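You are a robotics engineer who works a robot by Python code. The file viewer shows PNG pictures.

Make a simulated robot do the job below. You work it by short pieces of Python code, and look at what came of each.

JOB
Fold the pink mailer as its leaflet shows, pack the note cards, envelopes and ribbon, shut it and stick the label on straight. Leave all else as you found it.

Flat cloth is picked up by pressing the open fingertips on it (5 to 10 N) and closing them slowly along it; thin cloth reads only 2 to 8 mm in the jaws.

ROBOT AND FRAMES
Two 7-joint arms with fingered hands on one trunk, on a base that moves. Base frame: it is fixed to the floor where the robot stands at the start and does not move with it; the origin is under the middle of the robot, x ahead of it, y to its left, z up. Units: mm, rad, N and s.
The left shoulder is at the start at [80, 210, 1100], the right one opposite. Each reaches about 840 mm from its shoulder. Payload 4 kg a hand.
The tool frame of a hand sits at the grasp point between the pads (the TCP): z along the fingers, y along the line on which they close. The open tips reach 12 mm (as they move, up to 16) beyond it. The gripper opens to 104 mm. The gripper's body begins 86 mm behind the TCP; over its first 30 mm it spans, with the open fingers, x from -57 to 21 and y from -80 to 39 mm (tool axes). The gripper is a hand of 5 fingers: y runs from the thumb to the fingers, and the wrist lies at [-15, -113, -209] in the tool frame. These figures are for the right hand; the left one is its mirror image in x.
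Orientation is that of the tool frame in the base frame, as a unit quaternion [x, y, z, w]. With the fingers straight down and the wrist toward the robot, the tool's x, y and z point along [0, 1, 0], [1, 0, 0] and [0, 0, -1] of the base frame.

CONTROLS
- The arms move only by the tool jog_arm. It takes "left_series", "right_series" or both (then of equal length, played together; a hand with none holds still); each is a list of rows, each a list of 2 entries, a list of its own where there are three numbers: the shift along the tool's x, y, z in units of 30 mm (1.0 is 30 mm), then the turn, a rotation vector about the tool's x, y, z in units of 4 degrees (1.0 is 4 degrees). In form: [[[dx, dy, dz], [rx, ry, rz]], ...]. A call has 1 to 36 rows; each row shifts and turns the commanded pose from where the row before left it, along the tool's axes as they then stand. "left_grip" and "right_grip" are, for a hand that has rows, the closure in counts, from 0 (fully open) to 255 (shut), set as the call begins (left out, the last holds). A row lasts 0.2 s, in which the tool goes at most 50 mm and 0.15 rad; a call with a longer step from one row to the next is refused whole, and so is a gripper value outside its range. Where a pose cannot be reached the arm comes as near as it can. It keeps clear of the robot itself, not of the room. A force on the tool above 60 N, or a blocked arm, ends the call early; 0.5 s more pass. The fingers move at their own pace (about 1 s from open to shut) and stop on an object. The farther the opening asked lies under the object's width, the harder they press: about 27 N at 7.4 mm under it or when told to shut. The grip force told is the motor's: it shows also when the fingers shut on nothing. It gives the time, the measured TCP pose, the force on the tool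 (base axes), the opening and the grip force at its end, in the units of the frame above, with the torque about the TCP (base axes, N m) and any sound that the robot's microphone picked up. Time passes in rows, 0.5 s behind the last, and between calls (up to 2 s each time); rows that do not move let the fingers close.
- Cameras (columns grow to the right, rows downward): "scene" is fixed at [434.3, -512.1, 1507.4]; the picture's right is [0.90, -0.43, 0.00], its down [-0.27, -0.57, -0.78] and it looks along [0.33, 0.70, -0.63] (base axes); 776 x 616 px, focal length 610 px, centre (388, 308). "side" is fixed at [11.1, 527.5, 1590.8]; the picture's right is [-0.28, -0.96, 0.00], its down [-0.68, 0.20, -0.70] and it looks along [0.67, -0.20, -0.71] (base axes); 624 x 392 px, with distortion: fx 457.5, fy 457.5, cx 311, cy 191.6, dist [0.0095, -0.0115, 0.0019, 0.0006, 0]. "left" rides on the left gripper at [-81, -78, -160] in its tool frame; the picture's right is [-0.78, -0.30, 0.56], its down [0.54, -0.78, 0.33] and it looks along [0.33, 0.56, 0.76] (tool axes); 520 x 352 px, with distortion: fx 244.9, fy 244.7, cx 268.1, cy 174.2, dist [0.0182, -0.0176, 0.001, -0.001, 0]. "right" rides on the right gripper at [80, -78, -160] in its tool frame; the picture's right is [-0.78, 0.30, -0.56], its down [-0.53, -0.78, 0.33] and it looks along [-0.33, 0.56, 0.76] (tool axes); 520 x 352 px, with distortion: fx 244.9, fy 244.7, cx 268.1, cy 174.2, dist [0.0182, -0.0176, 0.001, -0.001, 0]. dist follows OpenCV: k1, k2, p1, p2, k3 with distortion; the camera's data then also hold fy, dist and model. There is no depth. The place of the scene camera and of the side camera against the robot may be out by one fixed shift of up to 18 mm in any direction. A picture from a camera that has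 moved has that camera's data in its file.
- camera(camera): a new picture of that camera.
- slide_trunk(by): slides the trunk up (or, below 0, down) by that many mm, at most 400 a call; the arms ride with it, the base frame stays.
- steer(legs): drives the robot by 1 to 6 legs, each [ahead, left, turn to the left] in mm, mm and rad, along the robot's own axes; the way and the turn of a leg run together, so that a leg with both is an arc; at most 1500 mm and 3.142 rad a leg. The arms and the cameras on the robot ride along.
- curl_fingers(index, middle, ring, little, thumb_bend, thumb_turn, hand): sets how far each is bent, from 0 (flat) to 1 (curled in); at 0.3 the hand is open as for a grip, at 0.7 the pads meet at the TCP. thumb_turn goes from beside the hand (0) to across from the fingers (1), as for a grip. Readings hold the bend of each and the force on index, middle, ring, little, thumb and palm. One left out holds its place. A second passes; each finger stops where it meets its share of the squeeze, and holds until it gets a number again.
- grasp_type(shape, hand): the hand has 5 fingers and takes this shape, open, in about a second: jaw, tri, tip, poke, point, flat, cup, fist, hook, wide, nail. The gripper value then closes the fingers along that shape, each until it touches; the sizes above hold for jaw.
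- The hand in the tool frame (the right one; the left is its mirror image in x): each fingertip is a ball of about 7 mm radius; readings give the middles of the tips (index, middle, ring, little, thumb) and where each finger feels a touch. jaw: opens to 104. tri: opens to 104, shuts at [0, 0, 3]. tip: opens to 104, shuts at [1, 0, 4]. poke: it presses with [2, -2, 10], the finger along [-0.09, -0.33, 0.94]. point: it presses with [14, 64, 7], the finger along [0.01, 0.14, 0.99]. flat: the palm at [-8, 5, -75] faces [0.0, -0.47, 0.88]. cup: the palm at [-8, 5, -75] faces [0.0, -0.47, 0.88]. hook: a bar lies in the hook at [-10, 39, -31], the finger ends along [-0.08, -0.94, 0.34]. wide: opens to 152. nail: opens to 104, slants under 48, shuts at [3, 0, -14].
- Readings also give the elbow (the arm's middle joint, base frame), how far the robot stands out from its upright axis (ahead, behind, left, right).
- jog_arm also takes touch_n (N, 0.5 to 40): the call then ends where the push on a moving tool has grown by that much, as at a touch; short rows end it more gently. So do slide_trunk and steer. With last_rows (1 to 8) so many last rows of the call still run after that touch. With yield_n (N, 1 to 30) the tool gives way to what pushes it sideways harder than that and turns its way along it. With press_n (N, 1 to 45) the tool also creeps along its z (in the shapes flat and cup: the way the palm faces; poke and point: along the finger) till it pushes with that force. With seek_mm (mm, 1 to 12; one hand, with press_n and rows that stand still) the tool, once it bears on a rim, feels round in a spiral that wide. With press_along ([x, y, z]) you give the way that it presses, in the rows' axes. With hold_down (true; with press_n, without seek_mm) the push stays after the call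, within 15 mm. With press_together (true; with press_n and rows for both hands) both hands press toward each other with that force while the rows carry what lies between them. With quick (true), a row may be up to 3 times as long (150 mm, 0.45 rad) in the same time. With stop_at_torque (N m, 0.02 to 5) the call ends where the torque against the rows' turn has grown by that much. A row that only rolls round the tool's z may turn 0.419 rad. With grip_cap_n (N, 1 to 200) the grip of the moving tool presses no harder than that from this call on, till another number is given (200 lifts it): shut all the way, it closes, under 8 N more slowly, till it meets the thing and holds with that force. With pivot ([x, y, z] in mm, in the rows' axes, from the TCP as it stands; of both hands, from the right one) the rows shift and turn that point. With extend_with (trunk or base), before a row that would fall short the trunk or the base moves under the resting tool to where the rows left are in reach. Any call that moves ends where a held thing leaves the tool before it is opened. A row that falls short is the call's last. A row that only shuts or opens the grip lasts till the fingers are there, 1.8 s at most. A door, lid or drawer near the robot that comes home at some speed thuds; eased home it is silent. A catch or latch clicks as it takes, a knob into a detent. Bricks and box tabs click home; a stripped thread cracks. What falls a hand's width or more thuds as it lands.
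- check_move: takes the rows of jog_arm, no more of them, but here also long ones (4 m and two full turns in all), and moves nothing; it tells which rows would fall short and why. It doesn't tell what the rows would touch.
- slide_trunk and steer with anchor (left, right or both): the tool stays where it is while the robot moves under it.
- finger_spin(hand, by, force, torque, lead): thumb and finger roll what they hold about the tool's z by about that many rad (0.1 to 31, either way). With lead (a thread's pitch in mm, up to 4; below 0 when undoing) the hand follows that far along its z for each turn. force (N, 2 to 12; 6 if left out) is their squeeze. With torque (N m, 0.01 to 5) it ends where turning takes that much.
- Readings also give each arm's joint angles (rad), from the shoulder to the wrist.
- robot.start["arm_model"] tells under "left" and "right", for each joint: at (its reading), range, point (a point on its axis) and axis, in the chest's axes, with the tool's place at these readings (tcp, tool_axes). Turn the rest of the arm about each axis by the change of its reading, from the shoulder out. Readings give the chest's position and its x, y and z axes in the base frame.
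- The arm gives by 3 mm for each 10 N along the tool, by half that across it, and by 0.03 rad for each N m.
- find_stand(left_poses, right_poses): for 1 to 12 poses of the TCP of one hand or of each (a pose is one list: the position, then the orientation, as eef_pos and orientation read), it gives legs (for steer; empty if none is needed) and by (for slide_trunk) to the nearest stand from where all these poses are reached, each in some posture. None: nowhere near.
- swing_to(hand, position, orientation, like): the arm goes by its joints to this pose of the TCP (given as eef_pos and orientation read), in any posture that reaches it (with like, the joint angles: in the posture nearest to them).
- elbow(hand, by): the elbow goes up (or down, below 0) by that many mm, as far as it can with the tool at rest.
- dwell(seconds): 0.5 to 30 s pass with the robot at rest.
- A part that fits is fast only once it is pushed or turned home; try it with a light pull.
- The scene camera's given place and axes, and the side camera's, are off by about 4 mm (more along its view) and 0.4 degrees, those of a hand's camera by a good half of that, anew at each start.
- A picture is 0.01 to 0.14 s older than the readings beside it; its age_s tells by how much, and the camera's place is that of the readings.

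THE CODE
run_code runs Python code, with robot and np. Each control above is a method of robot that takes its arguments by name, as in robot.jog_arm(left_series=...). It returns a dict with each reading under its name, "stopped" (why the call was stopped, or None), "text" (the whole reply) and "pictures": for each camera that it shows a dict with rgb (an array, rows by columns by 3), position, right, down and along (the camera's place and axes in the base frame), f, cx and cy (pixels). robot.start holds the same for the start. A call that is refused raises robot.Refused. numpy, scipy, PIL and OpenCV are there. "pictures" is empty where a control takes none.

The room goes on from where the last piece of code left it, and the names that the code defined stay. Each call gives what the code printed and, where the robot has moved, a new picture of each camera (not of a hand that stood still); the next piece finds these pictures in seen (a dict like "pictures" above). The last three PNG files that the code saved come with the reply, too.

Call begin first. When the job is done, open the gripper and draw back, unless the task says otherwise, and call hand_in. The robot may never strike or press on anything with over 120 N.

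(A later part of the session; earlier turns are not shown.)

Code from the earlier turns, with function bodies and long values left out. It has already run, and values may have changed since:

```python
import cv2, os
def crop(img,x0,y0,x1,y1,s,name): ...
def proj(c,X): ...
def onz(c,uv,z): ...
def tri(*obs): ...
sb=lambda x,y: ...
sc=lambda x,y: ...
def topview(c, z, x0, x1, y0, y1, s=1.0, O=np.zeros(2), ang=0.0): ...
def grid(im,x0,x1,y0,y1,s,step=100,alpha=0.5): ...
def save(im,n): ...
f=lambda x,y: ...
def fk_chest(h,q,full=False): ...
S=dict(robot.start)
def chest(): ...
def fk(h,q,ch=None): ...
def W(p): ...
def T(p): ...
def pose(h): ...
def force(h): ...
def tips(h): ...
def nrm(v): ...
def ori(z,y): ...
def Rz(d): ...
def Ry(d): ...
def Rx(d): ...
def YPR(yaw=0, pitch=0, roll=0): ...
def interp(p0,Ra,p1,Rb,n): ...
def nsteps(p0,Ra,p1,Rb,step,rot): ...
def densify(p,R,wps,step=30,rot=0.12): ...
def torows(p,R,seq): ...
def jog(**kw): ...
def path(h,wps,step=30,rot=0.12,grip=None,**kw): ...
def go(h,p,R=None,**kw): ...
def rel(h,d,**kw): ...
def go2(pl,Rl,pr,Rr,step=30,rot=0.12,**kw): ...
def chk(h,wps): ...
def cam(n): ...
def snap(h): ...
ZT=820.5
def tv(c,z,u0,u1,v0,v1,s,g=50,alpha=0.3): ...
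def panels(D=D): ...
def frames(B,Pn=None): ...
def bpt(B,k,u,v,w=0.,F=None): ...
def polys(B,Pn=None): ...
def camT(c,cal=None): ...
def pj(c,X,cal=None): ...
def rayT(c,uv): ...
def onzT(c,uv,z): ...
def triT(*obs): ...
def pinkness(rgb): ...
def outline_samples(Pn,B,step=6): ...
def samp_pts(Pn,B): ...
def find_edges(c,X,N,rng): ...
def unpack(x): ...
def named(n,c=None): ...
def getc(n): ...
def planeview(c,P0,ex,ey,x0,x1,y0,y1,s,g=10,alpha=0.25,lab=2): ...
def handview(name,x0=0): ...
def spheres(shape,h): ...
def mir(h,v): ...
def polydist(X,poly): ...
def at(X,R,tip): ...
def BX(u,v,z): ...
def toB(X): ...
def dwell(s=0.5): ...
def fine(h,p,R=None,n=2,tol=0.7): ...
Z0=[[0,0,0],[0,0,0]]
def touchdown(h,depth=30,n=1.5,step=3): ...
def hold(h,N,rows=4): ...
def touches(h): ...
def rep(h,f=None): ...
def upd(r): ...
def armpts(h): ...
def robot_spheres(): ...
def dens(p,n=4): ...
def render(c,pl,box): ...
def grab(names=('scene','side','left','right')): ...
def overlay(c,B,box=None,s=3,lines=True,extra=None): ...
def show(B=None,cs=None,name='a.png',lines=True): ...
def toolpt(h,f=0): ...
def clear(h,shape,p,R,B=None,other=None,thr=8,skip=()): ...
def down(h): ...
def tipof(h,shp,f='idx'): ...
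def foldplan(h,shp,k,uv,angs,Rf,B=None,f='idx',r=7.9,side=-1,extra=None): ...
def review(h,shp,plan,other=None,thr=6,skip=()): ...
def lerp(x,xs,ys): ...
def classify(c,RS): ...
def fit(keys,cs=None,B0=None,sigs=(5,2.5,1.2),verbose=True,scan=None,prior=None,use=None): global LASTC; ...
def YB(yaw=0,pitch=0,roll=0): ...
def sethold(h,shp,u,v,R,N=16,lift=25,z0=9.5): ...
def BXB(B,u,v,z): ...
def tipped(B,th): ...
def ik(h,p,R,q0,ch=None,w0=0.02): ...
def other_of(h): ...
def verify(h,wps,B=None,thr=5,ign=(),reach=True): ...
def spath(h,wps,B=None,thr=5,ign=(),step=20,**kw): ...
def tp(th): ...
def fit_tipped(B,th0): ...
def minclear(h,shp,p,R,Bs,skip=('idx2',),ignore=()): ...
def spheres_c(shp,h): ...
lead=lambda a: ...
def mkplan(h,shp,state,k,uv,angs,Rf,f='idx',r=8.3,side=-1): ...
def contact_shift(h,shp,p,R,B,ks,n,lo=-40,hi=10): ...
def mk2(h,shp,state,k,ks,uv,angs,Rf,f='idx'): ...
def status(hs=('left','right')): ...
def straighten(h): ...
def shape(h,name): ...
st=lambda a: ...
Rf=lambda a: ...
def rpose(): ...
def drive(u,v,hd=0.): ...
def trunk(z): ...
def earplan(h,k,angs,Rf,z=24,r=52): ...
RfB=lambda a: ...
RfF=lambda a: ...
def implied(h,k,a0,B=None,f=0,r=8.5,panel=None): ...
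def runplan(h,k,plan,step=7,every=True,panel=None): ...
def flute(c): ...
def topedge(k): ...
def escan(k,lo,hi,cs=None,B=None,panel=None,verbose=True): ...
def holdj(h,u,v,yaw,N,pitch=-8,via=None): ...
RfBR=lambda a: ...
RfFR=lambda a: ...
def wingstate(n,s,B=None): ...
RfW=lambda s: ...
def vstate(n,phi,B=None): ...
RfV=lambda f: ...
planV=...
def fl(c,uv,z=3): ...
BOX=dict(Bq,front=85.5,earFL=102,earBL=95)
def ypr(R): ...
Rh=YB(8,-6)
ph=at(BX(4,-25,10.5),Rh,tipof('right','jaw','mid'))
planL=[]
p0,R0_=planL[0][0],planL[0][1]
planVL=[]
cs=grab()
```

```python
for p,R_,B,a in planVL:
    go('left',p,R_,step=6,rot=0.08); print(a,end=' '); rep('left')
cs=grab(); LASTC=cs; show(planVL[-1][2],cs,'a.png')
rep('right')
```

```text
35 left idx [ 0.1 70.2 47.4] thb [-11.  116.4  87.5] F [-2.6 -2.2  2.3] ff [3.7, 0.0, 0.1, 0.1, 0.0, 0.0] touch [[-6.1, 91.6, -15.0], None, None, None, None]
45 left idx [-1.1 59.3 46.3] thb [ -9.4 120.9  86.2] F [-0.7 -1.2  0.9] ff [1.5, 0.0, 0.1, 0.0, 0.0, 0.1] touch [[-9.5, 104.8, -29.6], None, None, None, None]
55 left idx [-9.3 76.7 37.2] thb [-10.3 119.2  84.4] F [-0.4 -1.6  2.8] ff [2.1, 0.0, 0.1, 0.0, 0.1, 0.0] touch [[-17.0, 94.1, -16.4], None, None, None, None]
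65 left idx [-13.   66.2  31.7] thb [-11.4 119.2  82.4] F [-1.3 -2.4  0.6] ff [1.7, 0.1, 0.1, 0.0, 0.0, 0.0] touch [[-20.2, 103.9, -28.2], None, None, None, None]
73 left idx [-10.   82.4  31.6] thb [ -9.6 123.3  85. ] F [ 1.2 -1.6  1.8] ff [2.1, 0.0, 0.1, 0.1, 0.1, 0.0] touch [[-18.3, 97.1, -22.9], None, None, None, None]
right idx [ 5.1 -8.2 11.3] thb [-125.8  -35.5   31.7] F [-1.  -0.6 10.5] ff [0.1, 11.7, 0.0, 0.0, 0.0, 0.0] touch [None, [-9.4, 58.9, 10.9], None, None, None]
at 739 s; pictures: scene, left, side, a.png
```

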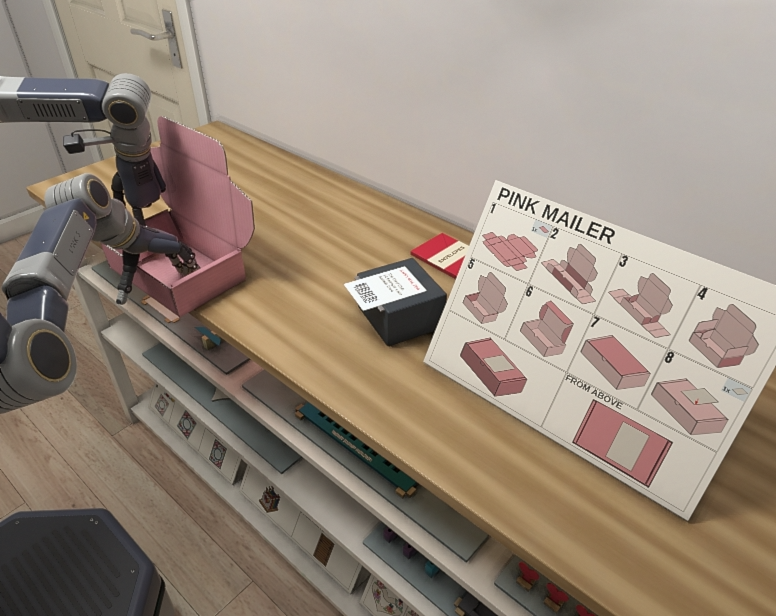

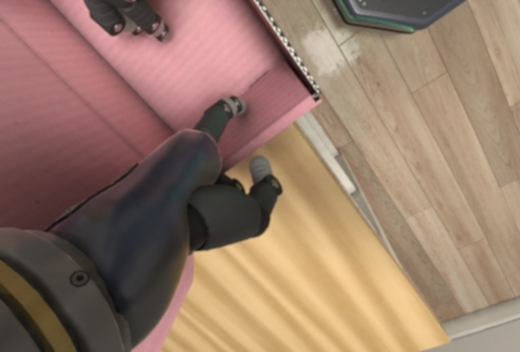

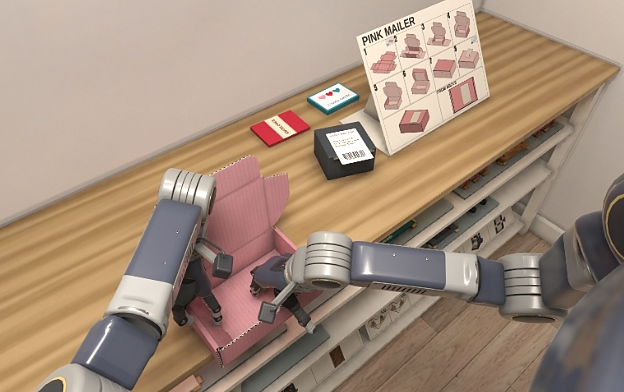

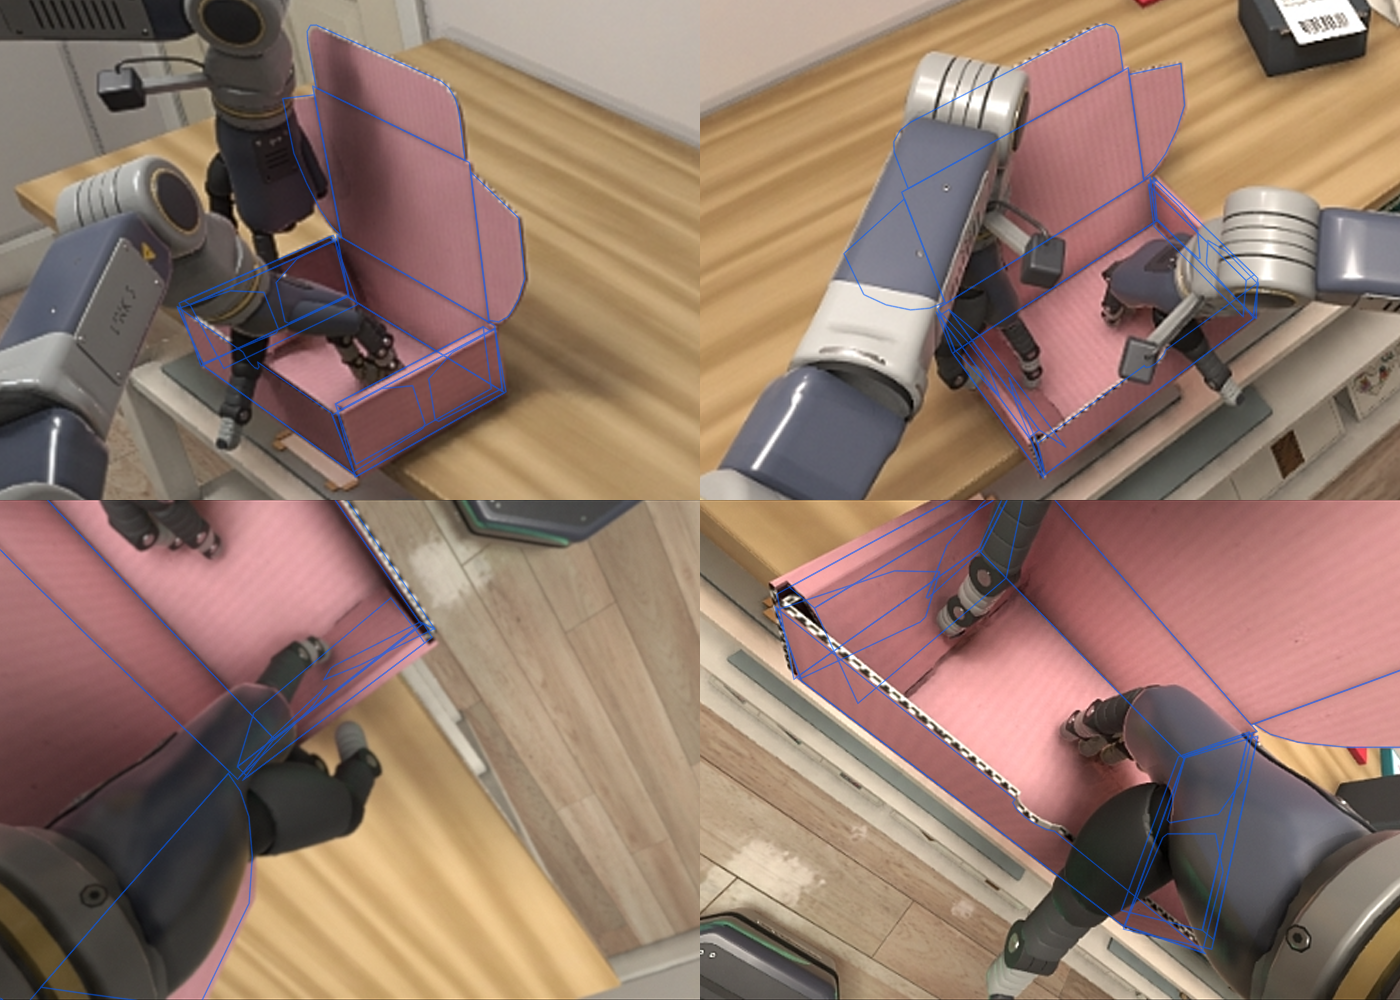

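```python
rel('left',[0,-14,4],step=4)
rel('left',[0,-14,30],step=5); rep('left')
rel('left',[0,0,30],step=8)
rel('left',[0,15,30],step=10); rep('left')
Bq=dict(BOX,sideL=86,spineL=72,innerL=40)
Rl=YB(-90,0); q,Q=pose('left')
spath('left',[(q+[0,25,10],Q),(BX(-8,125,150),Rl)],Bq,thr=8)
shape('left','jaw'); dwell(1)
jog(left_series=[Z0]*4,left_grip=100); print(S['left_gripper_width'])
cs=grab(); LASTC=cs; show(Bq,cs,'a.png')
for z in(90,22): print(z,clear('left','jaw',BX(-8,107,z),Rl,Bq,other_of('left'),thr=15))
```

```text
left idx [-7.3 59.2 62.7] thb [-12.4  96.4 117.4] F [-0.4  0.9  0. ] ff [0.0, 0.2, 0.0, 0.1, 0.1, 0.0] touch None
left idx [ -7.5  74.3 121.3] thb [-12.3 111.  176.2] F [-0.4  0.3  0.3] ff [0.1, 0.0, 0.0, 0.1, 0.0, 0.0] touch None
62.2
90 {}
22 {'table': ('idx2', 11.5), 'base': ('idx2', 9.6), 'innerL': ('lit1', -6.6), 'other': ('mid1', 'idx0', 29.5)}
at 753 s; pictures: scene, left, side, a.png
```

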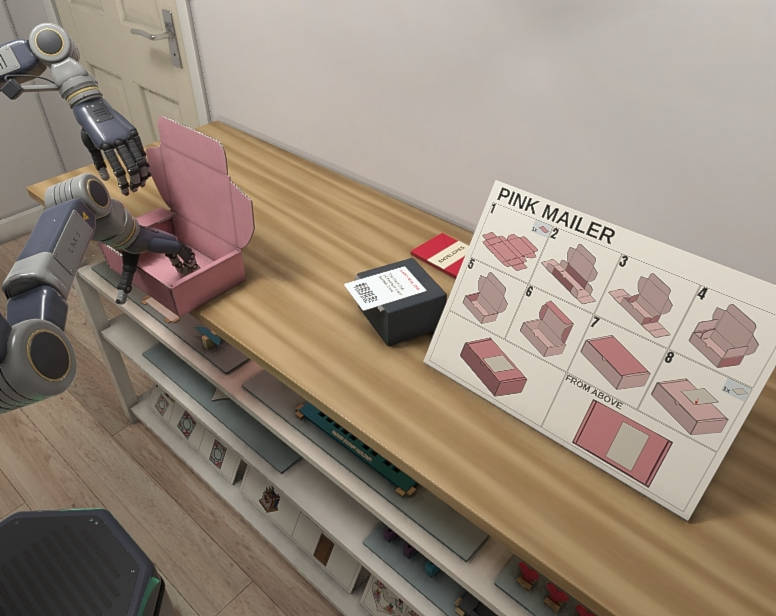

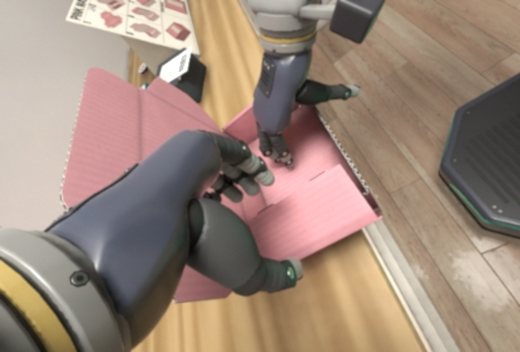

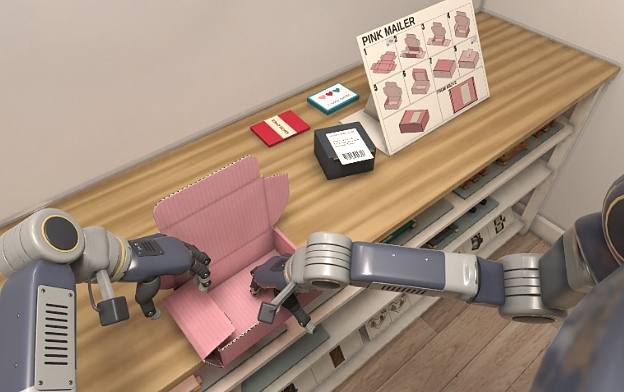

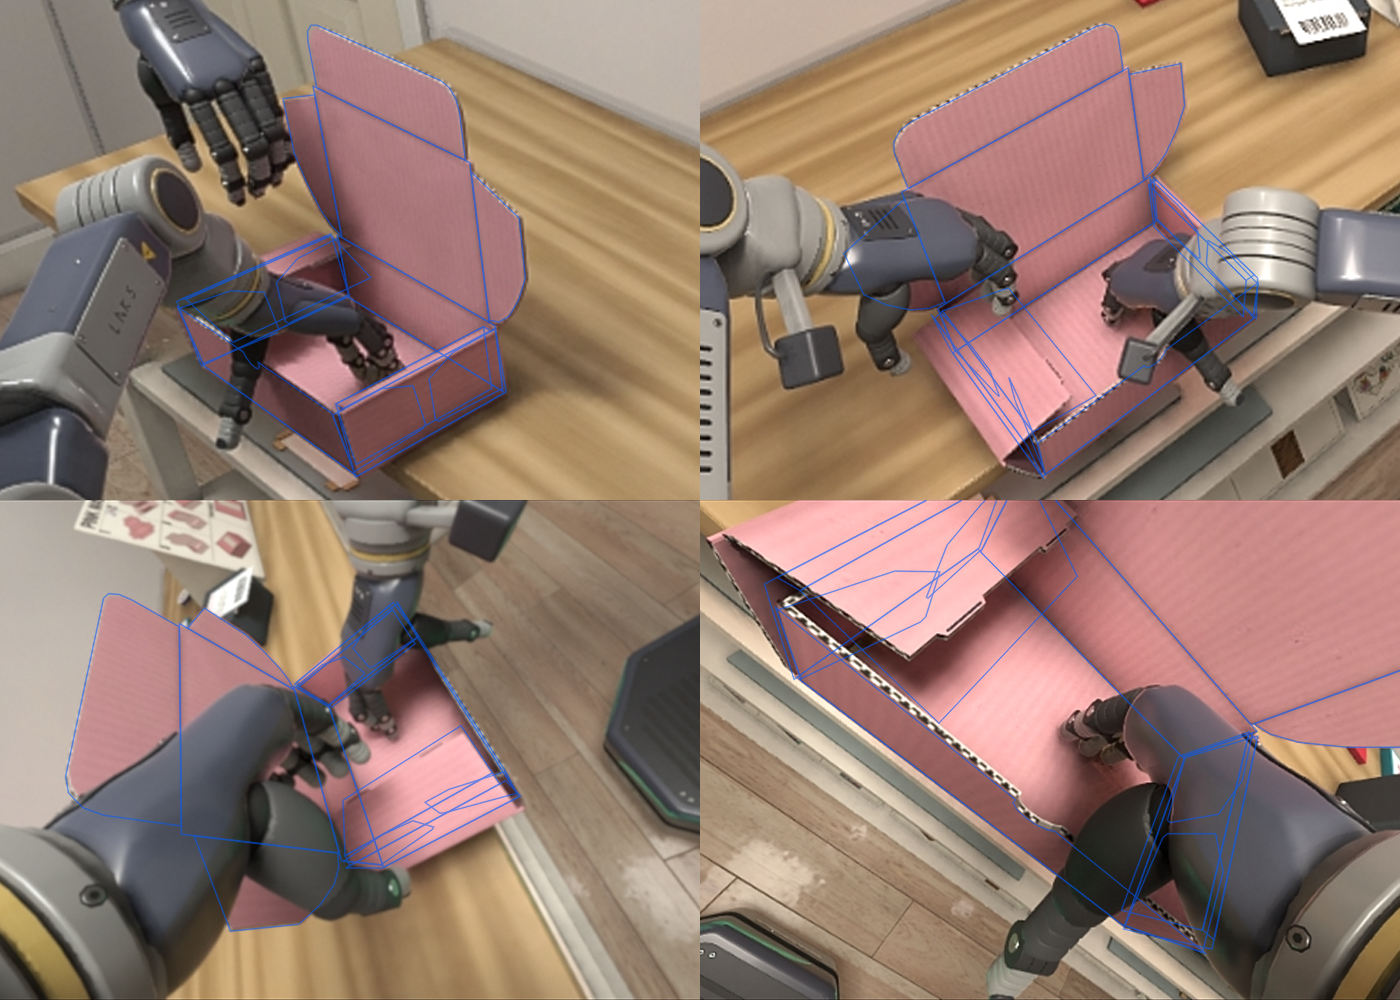

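```python
X1,e=triT((cs[3],(13.5+(910-700)*493/700,(657-500)*493/700)),(cs[1],pj(cs[1],BX(-65,68,72))[0])); print(toB(X1),e)
best=[]
for s_ in np.arange(60,84,2.):
    for tot in np.arange(160,196,3.):
        B=dict(BOX,sideL=s_,spineL=(tot-s_)*0.6,innerL=(tot-s_)*0.4); Rr,t=frames(B)['innerL']
        uv=pj(cs[3],np.array([Rr@[-65.7,244,0]+t,Rr@[-68.7,184,0]+t]))
        d=np.linalg.norm(uv-np.array([[13.5+210*493/700,157*493/700],[13.5+24*493/700,36*493/700]]),axis=1).sum(); best.append((d,s_,tot))
print(sorted(best)[:3]); d,s_,tot=min(best); Bq=dict(BOX,sideL=s_,spineL=(tot-s_)*0.6,innerL=(tot-s_)*0.4)
print(toB(bpt(Bq,'innerL',0,244)),toB(bpt(Bq,'innerL',0,184)))
show(Bq,cs,'a.png')
```

```text
[-68.4   69.53  79.47] [0.4 0.4]
[(np.float64(8.912181292645762), np.float64(66.0), np.float64(172.0)), (np.float64(9.673025162487509), np.float64(68.0), np.float64(172.0)), (np.float64(10.032855181361963), np.float64(66.0), np.float64(175.0))]
[-0.   72.47 73.84] [ -0.   131.89  65.49]
at 753 s; pictures: a.png
```

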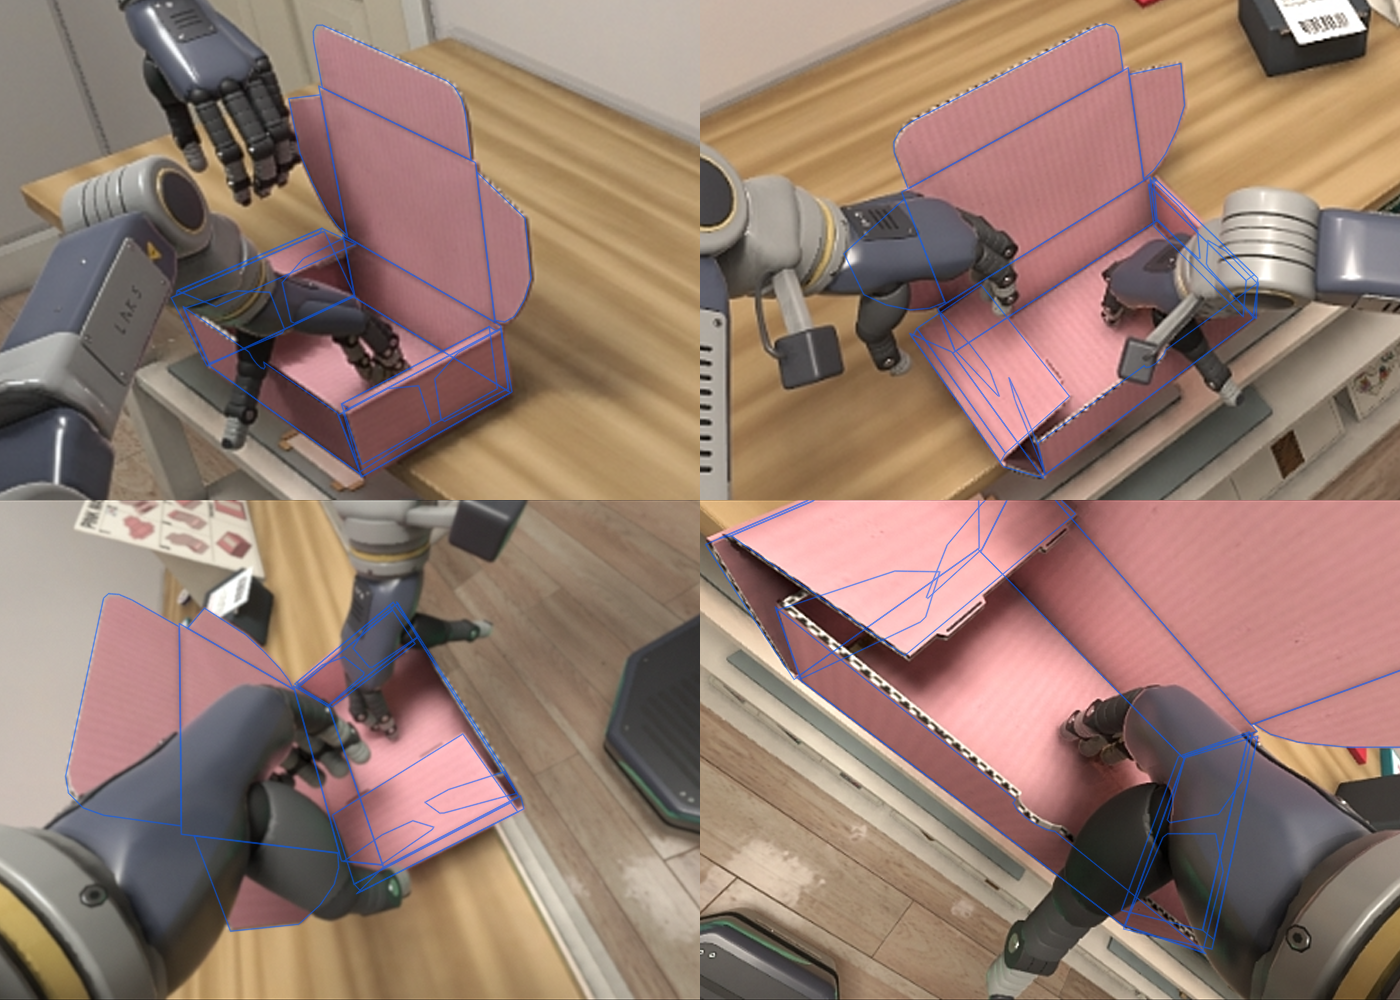

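```python
for v,z in((126,100),(126,82),(120,76),(111,72),(103,67),(102,58),(105,48),(107,38),(107,30),(107,25)):
    go('left',BX(-8,v,z),Rl,step=15 if z>90 else 4); rep('left')
    if z==58: c1=getc('right')
cs=grab(); LASTC=cs; show(vstate('L',58),cs,'a.png'); save(cv2.resize(c1['rgb'],None,fx=2,fy=2),'b.png')
```

```text
left idx [-13.6  86.7  94.7] thb [ -7.4 164.6  96.1] F [-0.5  0.3  0.5] ff [0.0, 0.0, 0.0, 0.0, 0.0, 0.0] touch None
left idx [-14.   88.2  78.3] thb [ -7.8 166.1  79.7] F [-0.1 -0.2  0.2] ff [0.2, 0.1, 0.0, 0.0, 0.0, 0.0] touch None
left idx [-15.8  82.8  71.4] thb [ -9.4 160.7  72.2] F [ 0.3 -0.3  0.9] ff [0.0, 0.6, 0.0, 0.1, 0.0, 0.0] touch [None, [8.8, 37.7, 12.2], None, None, None]
left idx [-15.4  72.1  68.6] thb [ -8.6 149.9  70. ] F [-1.2  0.9  2.6] ff [0.0, 3.2, 0.1, 0.1, 0.1, 0.0] touch [None, [8.5, 35.8, 12.1], None, None, None]
left idx [-13.7  63.8  65.1] thb [ -7.9 141.7  65.8] F [-0.4  1.7  5.7] ff [0.1, 5.4, 0.0, 0.0, 0.1, 0.0] touch [None, [8.8, 37.8, 11.7], None, None, None]
left idx [-14.   61.8  54.9] thb [ -7.7 139.7  55.5] F [ 2.3 -2.7  6.4] ff [5.7, 2.1, 0.0, 0.1, 0.0, 0.0] touch [[-6.1, 38.3, 8.0], [11.3, 38.8, 9.0], None, None, None]
left idx [-15.9  63.9  41.8] thb [ -9.4 141.8  43.2] F [ 1.  -5.3  5.4] ff [2.6, 4.6, 0.0, 0.0, 0.1, 0.0] touch [[-6.6, 37.4, 9.6], [10.9, 35.6, 9.7], None, None, None]
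left idx [-13.6  73.9  31.6] thb [ -8.4 149.8  34.2] F [ 0.1 -1.8  0.2] ff [0.0, 1.2, 0.0, 0.0, 0.0, 0.1] touch [None, [9.6, 30.8, 6.9], None, None, None]
left idx [-13.9  71.4  25.9] thb [ -8.2 148.8  26.9] F [-0.2 -0.6  1. ] ff [0.3, 0.5, 0.1, 0.0, 0.1, 0.0] touch [None, [10.1, 34.6, 7.5], None, None, None]
left idx [-13.6  67.7  20.6] thb [ -7.9 146.5  21.5] F [-0.3 -0.9  0.8] ff [0.3, 0.2, 0.1, 0.1, 0.0, 0.0] touch [[-6.5, 33.6, 6.4], None, None, None, None]
at 764 s; pictures: scene, left, side, a.png, b.png
```

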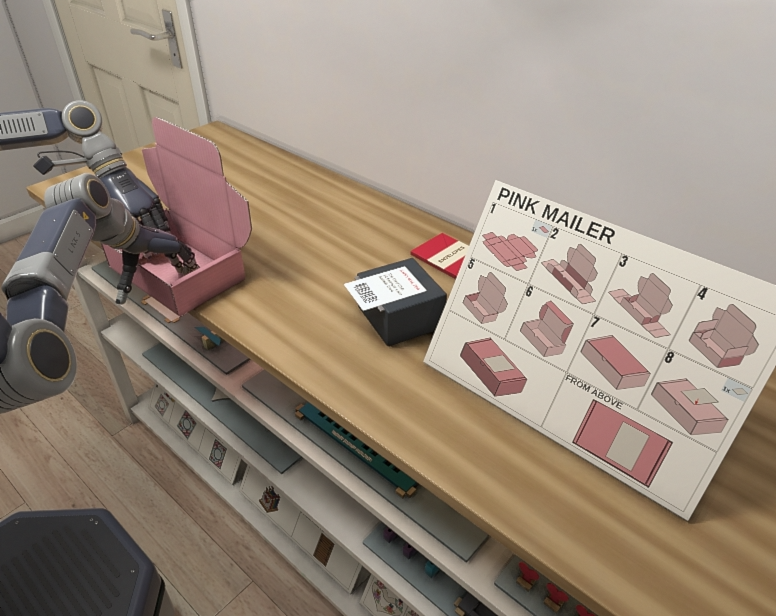

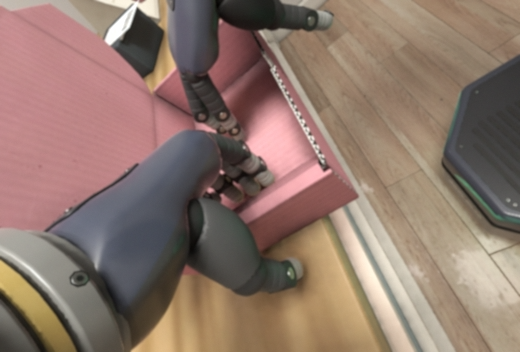

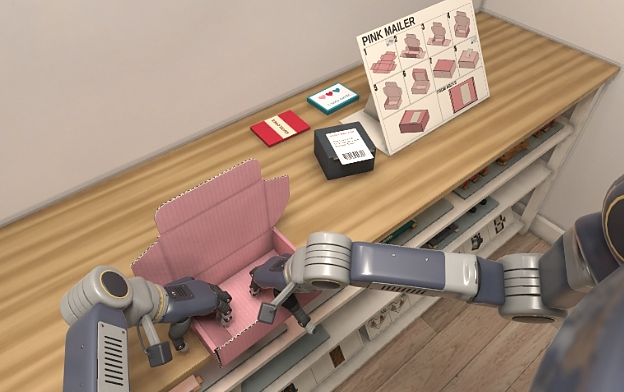

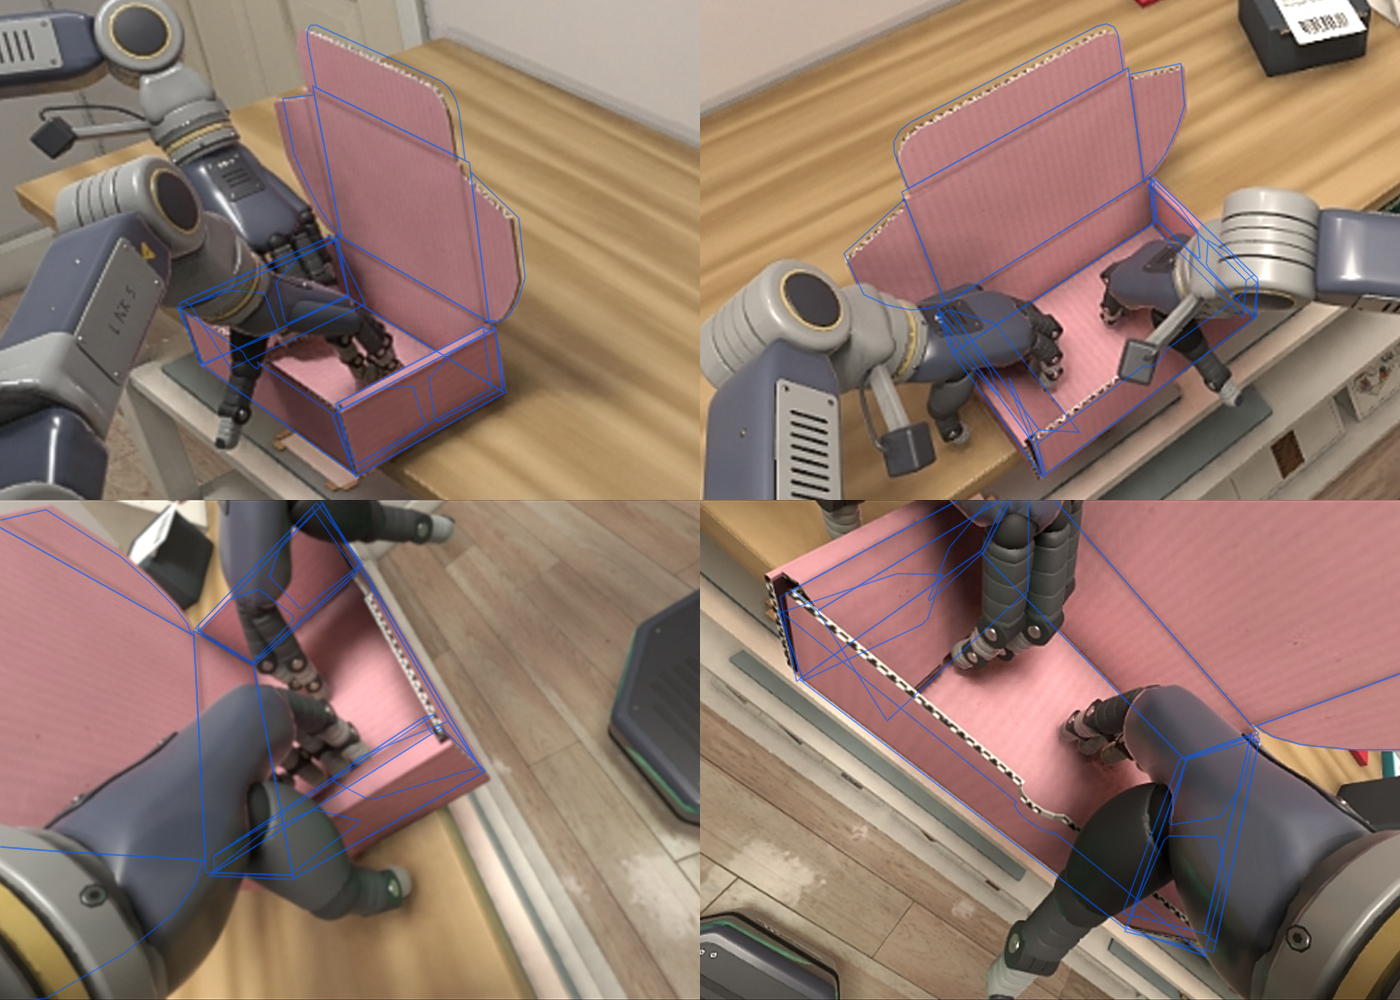

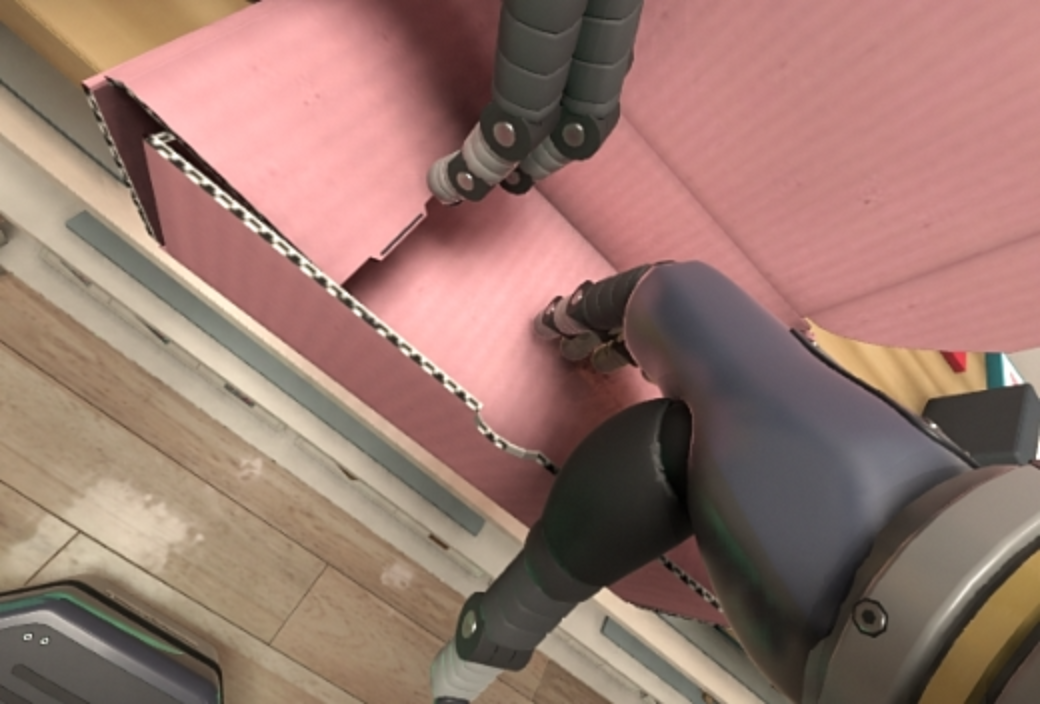

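```python
def extra(r): return [l for l in r['text'].split('\n') if not l.startswith(('left','right','t:','trunk','robot','stands','chest'))]
for g in(135,165,190,255):
    r=jog(left_series=[Z0]*(3 if g<255 else 8),left_grip=g); print(g,S['left_gripper_width'],S['left_finger_force'],extra(r)); rep('left')
r=jog(left_series=[Z0]*5,left_grip=255); print(S['left_gripper_width'],S['left_finger_force'],extra(r)); rep('left')
cs=grab(); LASTC=cs; crop(cs[3]['rgb'],40,0,260,160,5,'a.png')
```

```text
135 49.3 0.1 []
left idx [-12.9  75.6  20. ] thb [ -6.9 139.5  21.5] F [-0.7 -1.8 -0.6] ff [0.7, 0.3, 0.1, 0.0, 0.0, 0.0] touch [[-6.2, 26.9, 6.2], [10.9, 26.7, 6.9], None, None, None]
165 35.7 0.0 []
left idx [-13.2  82.3  20.2] thb [ -7.2 133.2  21.8] F [ 0.  -1.  -0.2] ff [0.4, 0.7, 0.0, 0.0, 0.0, 0.0] touch [[-6.3, 19.6, 7.2], [11.7, 19.8, 6.3], None, None, None]
190 26.0 1.7 []
left idx [-12.9  88.1  20.5] thb [ -7.8 124.5  23.3] F [0.5 0.2 1.6] ff [0.7, 0.3, 0.0, 0.0, 0.9, 0.0] touch [[-6.5, 13.0, 5.0], None, None, None, [-0.3, -9.8, 1.9]]
255 11.1 26.6 []
left idx [-12.1  97.3  20.7] thb [ -7.7 116.5  23.3] F [-0.8  3.9  0.4] ff [10.4, 5.1, 0.8, 1.8, 21.6, 0.0] touch [[-5.8, 5.3, 3.1], [11.7, 6.0, 2.7], [26.8, 5.9, -1.3], [42.7, 5.7, -12.5], [-0.5, -3.4, 1.5]]
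11.0 26.9 []
left idx [-12.   97.3  20.7] thb [ -7.7 116.5  23.3] F [-0.6  4.6 -0.7] ff [10.3, 6.2, 0.6, 1.0, 21.5, 0.1] touch [[-6.0, 6.1, 3.2], [11.4, 6.9, 2.9], [26.9, 6.1, -0.5], [42.0, 6.0, -12.5], [-0.6, -3.3, 1.4]]
at 772 s; pictures: scene, left, side, a.png
```

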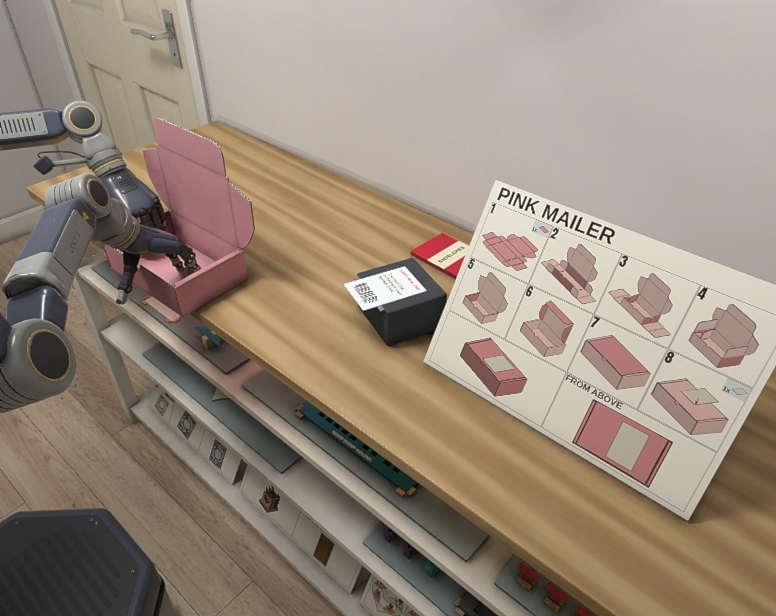

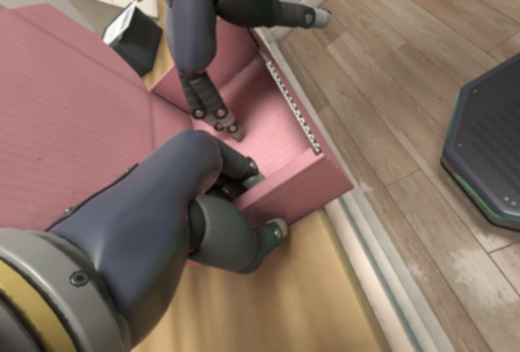

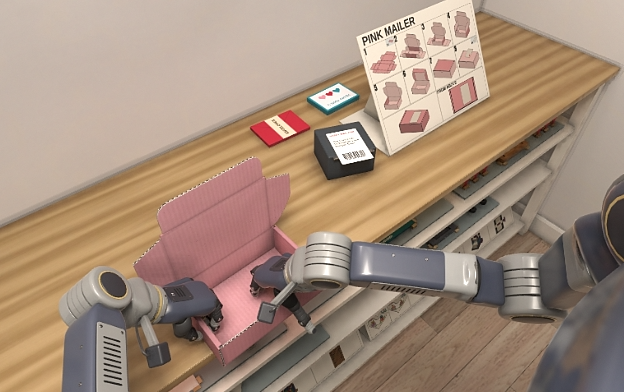

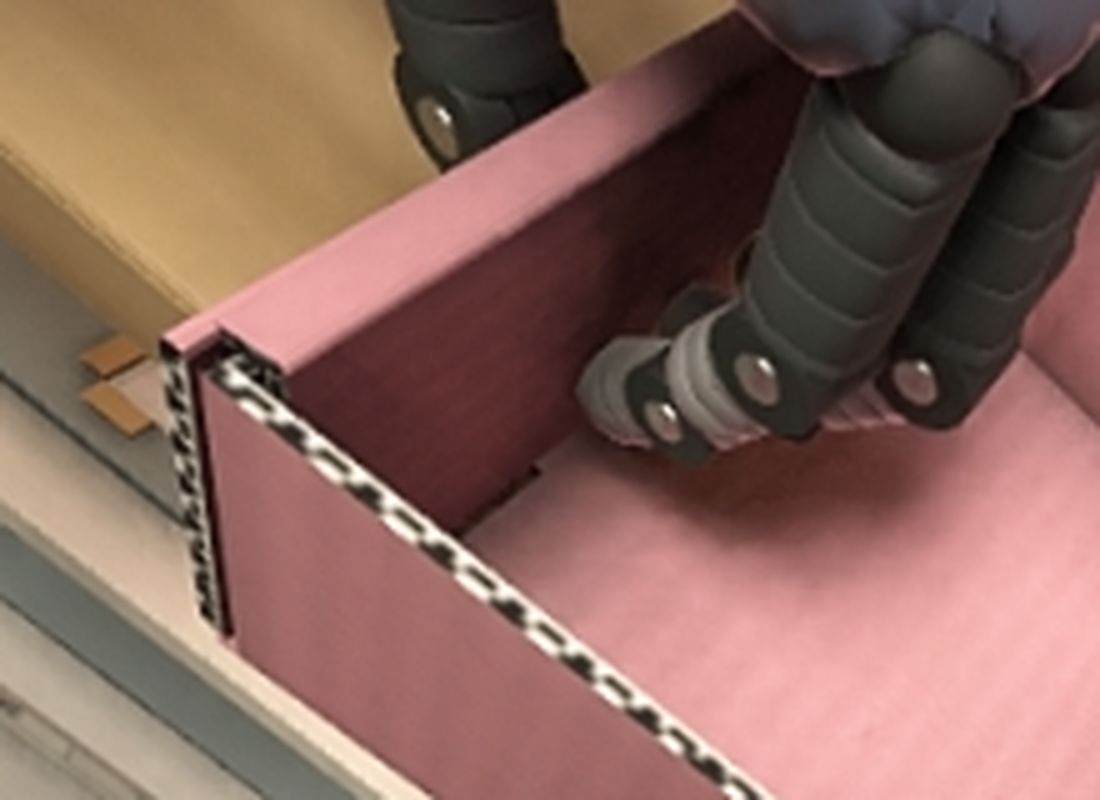

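```python
print([k for k in r.keys() if not k.startswith(('left','right'))])
for g in(205,160,110):
    r=jog(left_series=[Z0]*4,left_grip=g); print(g,S['left_gripper_width'],extra(r)); rep('left')
BOX=vstate('L',90); BOX.update(earFL=89,earBL=89,front=90,back=89)
go('left',BX(-8,107,110),Rl,step=15)
go('left',BX(-30,170,170),YB(-60,0),step=25)
rel('right',[0,0,12],step=4); rel('right',[0,0,90],step=15)
go('right',BX(-30,-170,170),YB(60,0),step=25)
cs=grab()
Bq=fit(['u','v','yaw','back','lid'],cs,BOX)
escan('front',70,100,cs,Bq)
show(Bq,cs,'a.png')
```

```text
['stopped', 'text', 't', 'trunk travel left (down, up)', 'robot x, y, heading', 'stands out', 'chest position', 'chest axes', 'pictures']
205 21.1 []
left idx [-13.6  93.8  21.3] thb [ -9.5 119.2  23.4] F [-0.5  1.6 -0.8] ff [0.1, 0.0, 0.0, 0.0, 0.3, 0.0] touch None
160 39.0 []
left idx [-13.7  80.9  19.7] thb [ -7.9 133.5  21.2] F [-0.3 -0.8  0.6] ff [0.0, 0.1, 0.0, 0.0, 0.1, 0.0] touch None
110 57.7 []
left idx [-13.3  69.9  19.7] thb [ -7.6 143.5  20.8] F [-0.3  0.4  0.4] ff [0.0, 0.0, 0.0, 0.0, 0.0, 0.0] touch None
{'u': -153.4, 'v': -10.0, 'yaw': 2.5, 'z': 821.5, 'front': 90.0, 'back': 88.6, 'lid': 1.3, 'earFL': 89.0, 'earBL': 89.0, 'sideL': 90.0, 'spineL': 90.0, 'innerL': 90.0, 'earFR': 89.0, 'earBR': 89.0, 'sideR': 90.0, 'spineR': 90.0, 'innerR': 90.0}
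front 90.0 {'scene': (90.5, 4.8), 'side': (89.5, 13.2), 'left': (90.0, 5.4), 'right': (90.5, 15.2)}
at 786 s; pictures: scene, right, left, side, a.png
```

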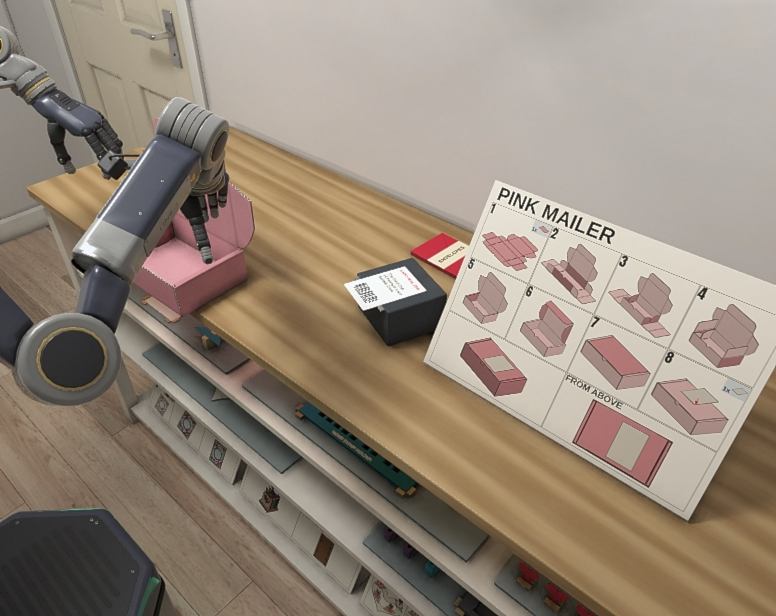

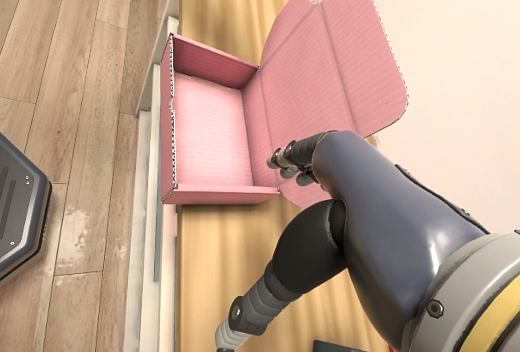

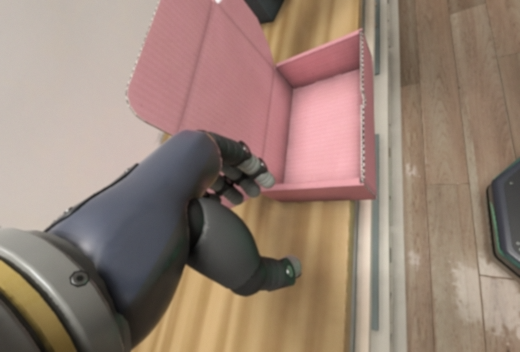

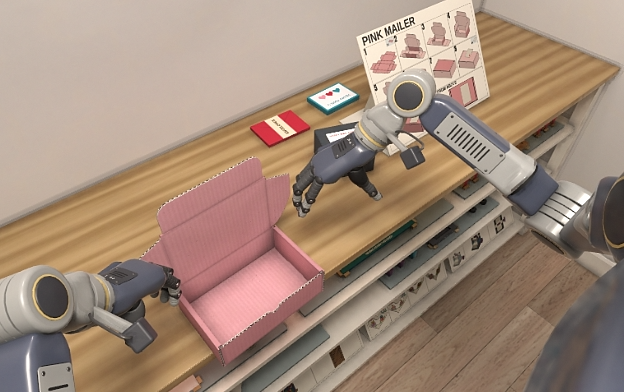

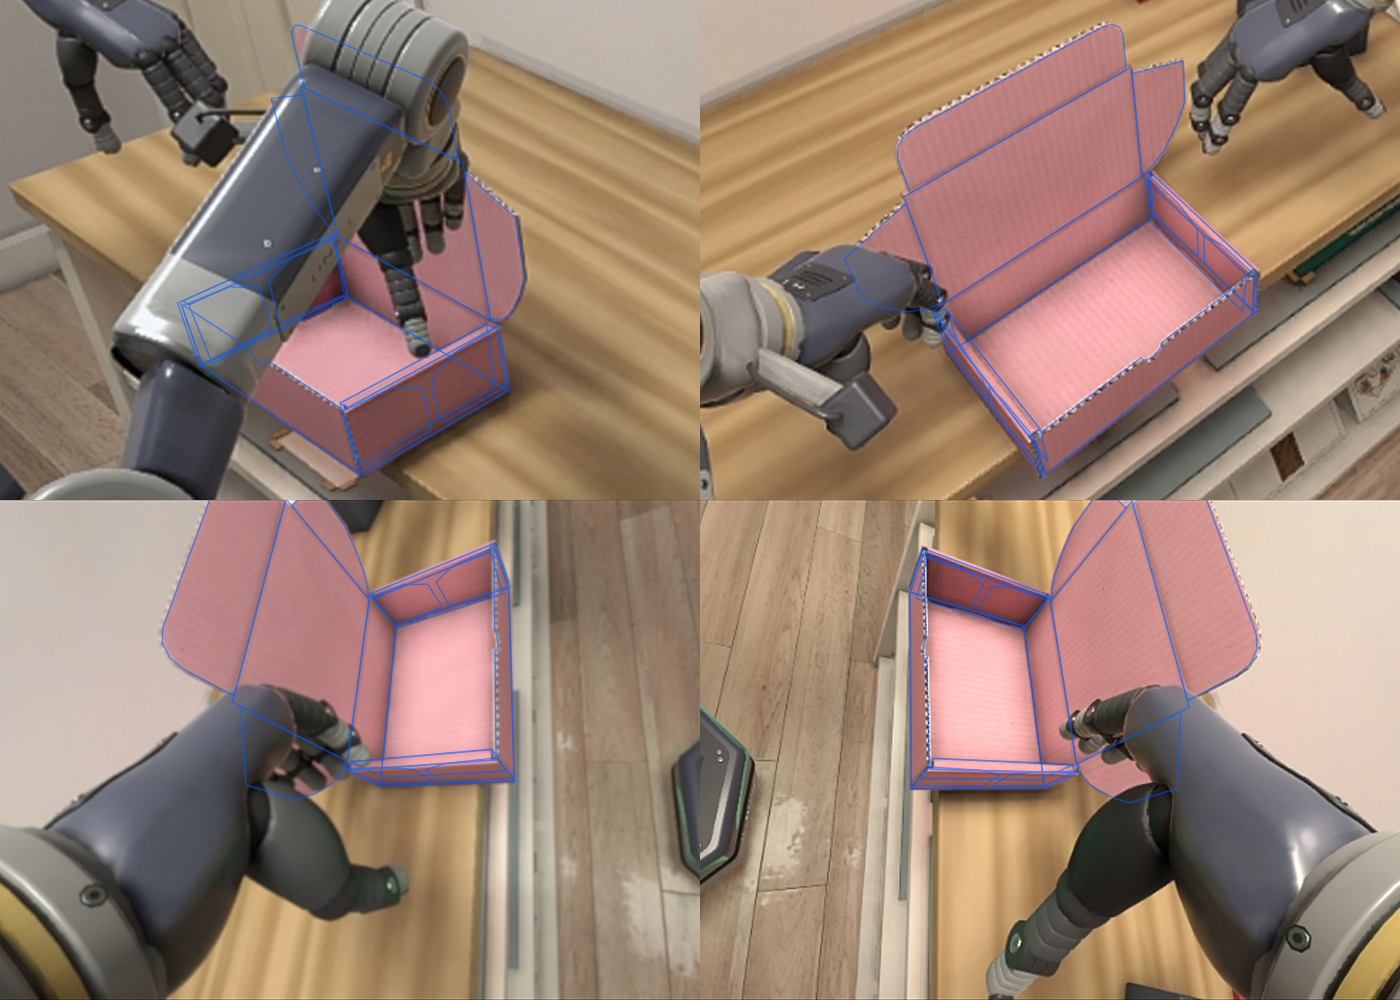

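```python
BOX=dict(Bq,back=89,lid=1)
shape('right','jaw')
for h,sg in(('right',-1),('left',1)):
    jog(**{h+'_series':[Z0]*5,h+'_grip':240})
    Rr=YB(-sg*90,0)
    path(h,[(BX(-8,sg*125,120),Rr),(BX(-8,sg*107.5,88),Rr)],step=20)
    touchdown(h,depth=20); rep(h)
    r=jog(**{h+'_series':[Z0]*6},press_n=12); print(extra(r)); rep(h); print(toB(pose(h)[0]).round(1))
    rel(h,[0,0,35],step=8)
    if h=='right': go('right',BX(-60,-220,200),YB(60,0),step=25)
jog(left_series=[Z0]*5,left_grip=130)
go('left',BX(-8,107,30),Rl,step=12)
jog(left_series=[Z0]*6,left_grip=255,grip_cap_n=15); rep('left')
p,Q=pose('left'); c0=BX(0,0,0); dR=Rz(-BOX['yaw']); c1=np.array([-105,-10,ZT])
go('left',c1+dR@(p-c0)+[0,0,0.5],dR@Q,step=6); rep('left')
BOX.update(u=-105,v=-10,yaw=0)
jog(left_series=[Z0]*5,left_grip=130,grip_cap_n=200)
rel('left',[0,0,85],step=15); go('left',BX(-60,200,190),YB(-60,0),step=25)
cs=grab(); Bq=fit(['u','v','yaw','back','lid'],cs,BOX); show(Bq,cs,'a.png')
```

```text
STOPPED stopped in row 7 (right hand): the force on the tool changed by as much as was asked; the commanded pose now lies on the row's line, as far along as the tool got
right idx [-11.9 -97.9  68.2] thb [  -6.1 -118.1   69.3] F [ 0.2 -0.2  0.1] ff [0.0, 0.1, 0.0, 0.0, 0.1, 0.0] touch None
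[]
right idx [-12.8 -97.   50.3] thb [  -7.9 -117.8   51.8] F [-0.4 -1.9  2.6] ff [0.6, 0.8, 0.1, 0.0, 2.5, 0.0] touch [[5.5, 3.5, 3.9], [-11.4, 3.6, 3.6], None, None, [0.2, -6.6, 2.9]]
[  -7.3 -106.    54.3]
left idx [-15.5  97.7  64. ] thb [ -9.6 119.1  66.4] F [-0.2  0.1  0.8] ff [0.1, 0.0, 0.0, 0.0, 0.0, 0.1] touch None
SOUND ['heard: click, click']
['heard: click, click']
left idx [-15.2  98.   34.4] thb [ -9.4 119.4  36.8] F [-0.8 -0.   0.1] ff [0.0, 0.1, 0.0, 0.0, 0.0, 0.0] touch None
[ -9.3 108.2  38.9]
left idx [-12.9 102.7  25.7] thb [ -6.6 110.1  27.6] F [ 0.2 -0.1 -0.2] ff [0.0, 0.1, 0.1, 0.1, 0.0, 0.0] touch None
left idx [ 40.7 100.1  29. ] thb [ 47.4 107.2  30.9] F [ 0.6  0.2 -0.4] ff [0.0, 0.1, 0.1, 0.0, 0.0, 0.0] touch None
{'u': -84.6, 'v': -117.5, 'yaw': -24.8, 'z': 821.5, 'front': 90.0, 'back': 110.9, 'lid': -9.8, 'earFL': 89.0, 'earBL': 89.0, 'sideL': 90.0, 'spineL': 90.0, 'innerL': 90.0, 'earFR': 89.0, 'earBR': 89.0, 'sideR': 90.0, 'spineR': 90.0, 'innerR': 90.0}
at 826 s; pictures: scene, right, left, side, a.png
```

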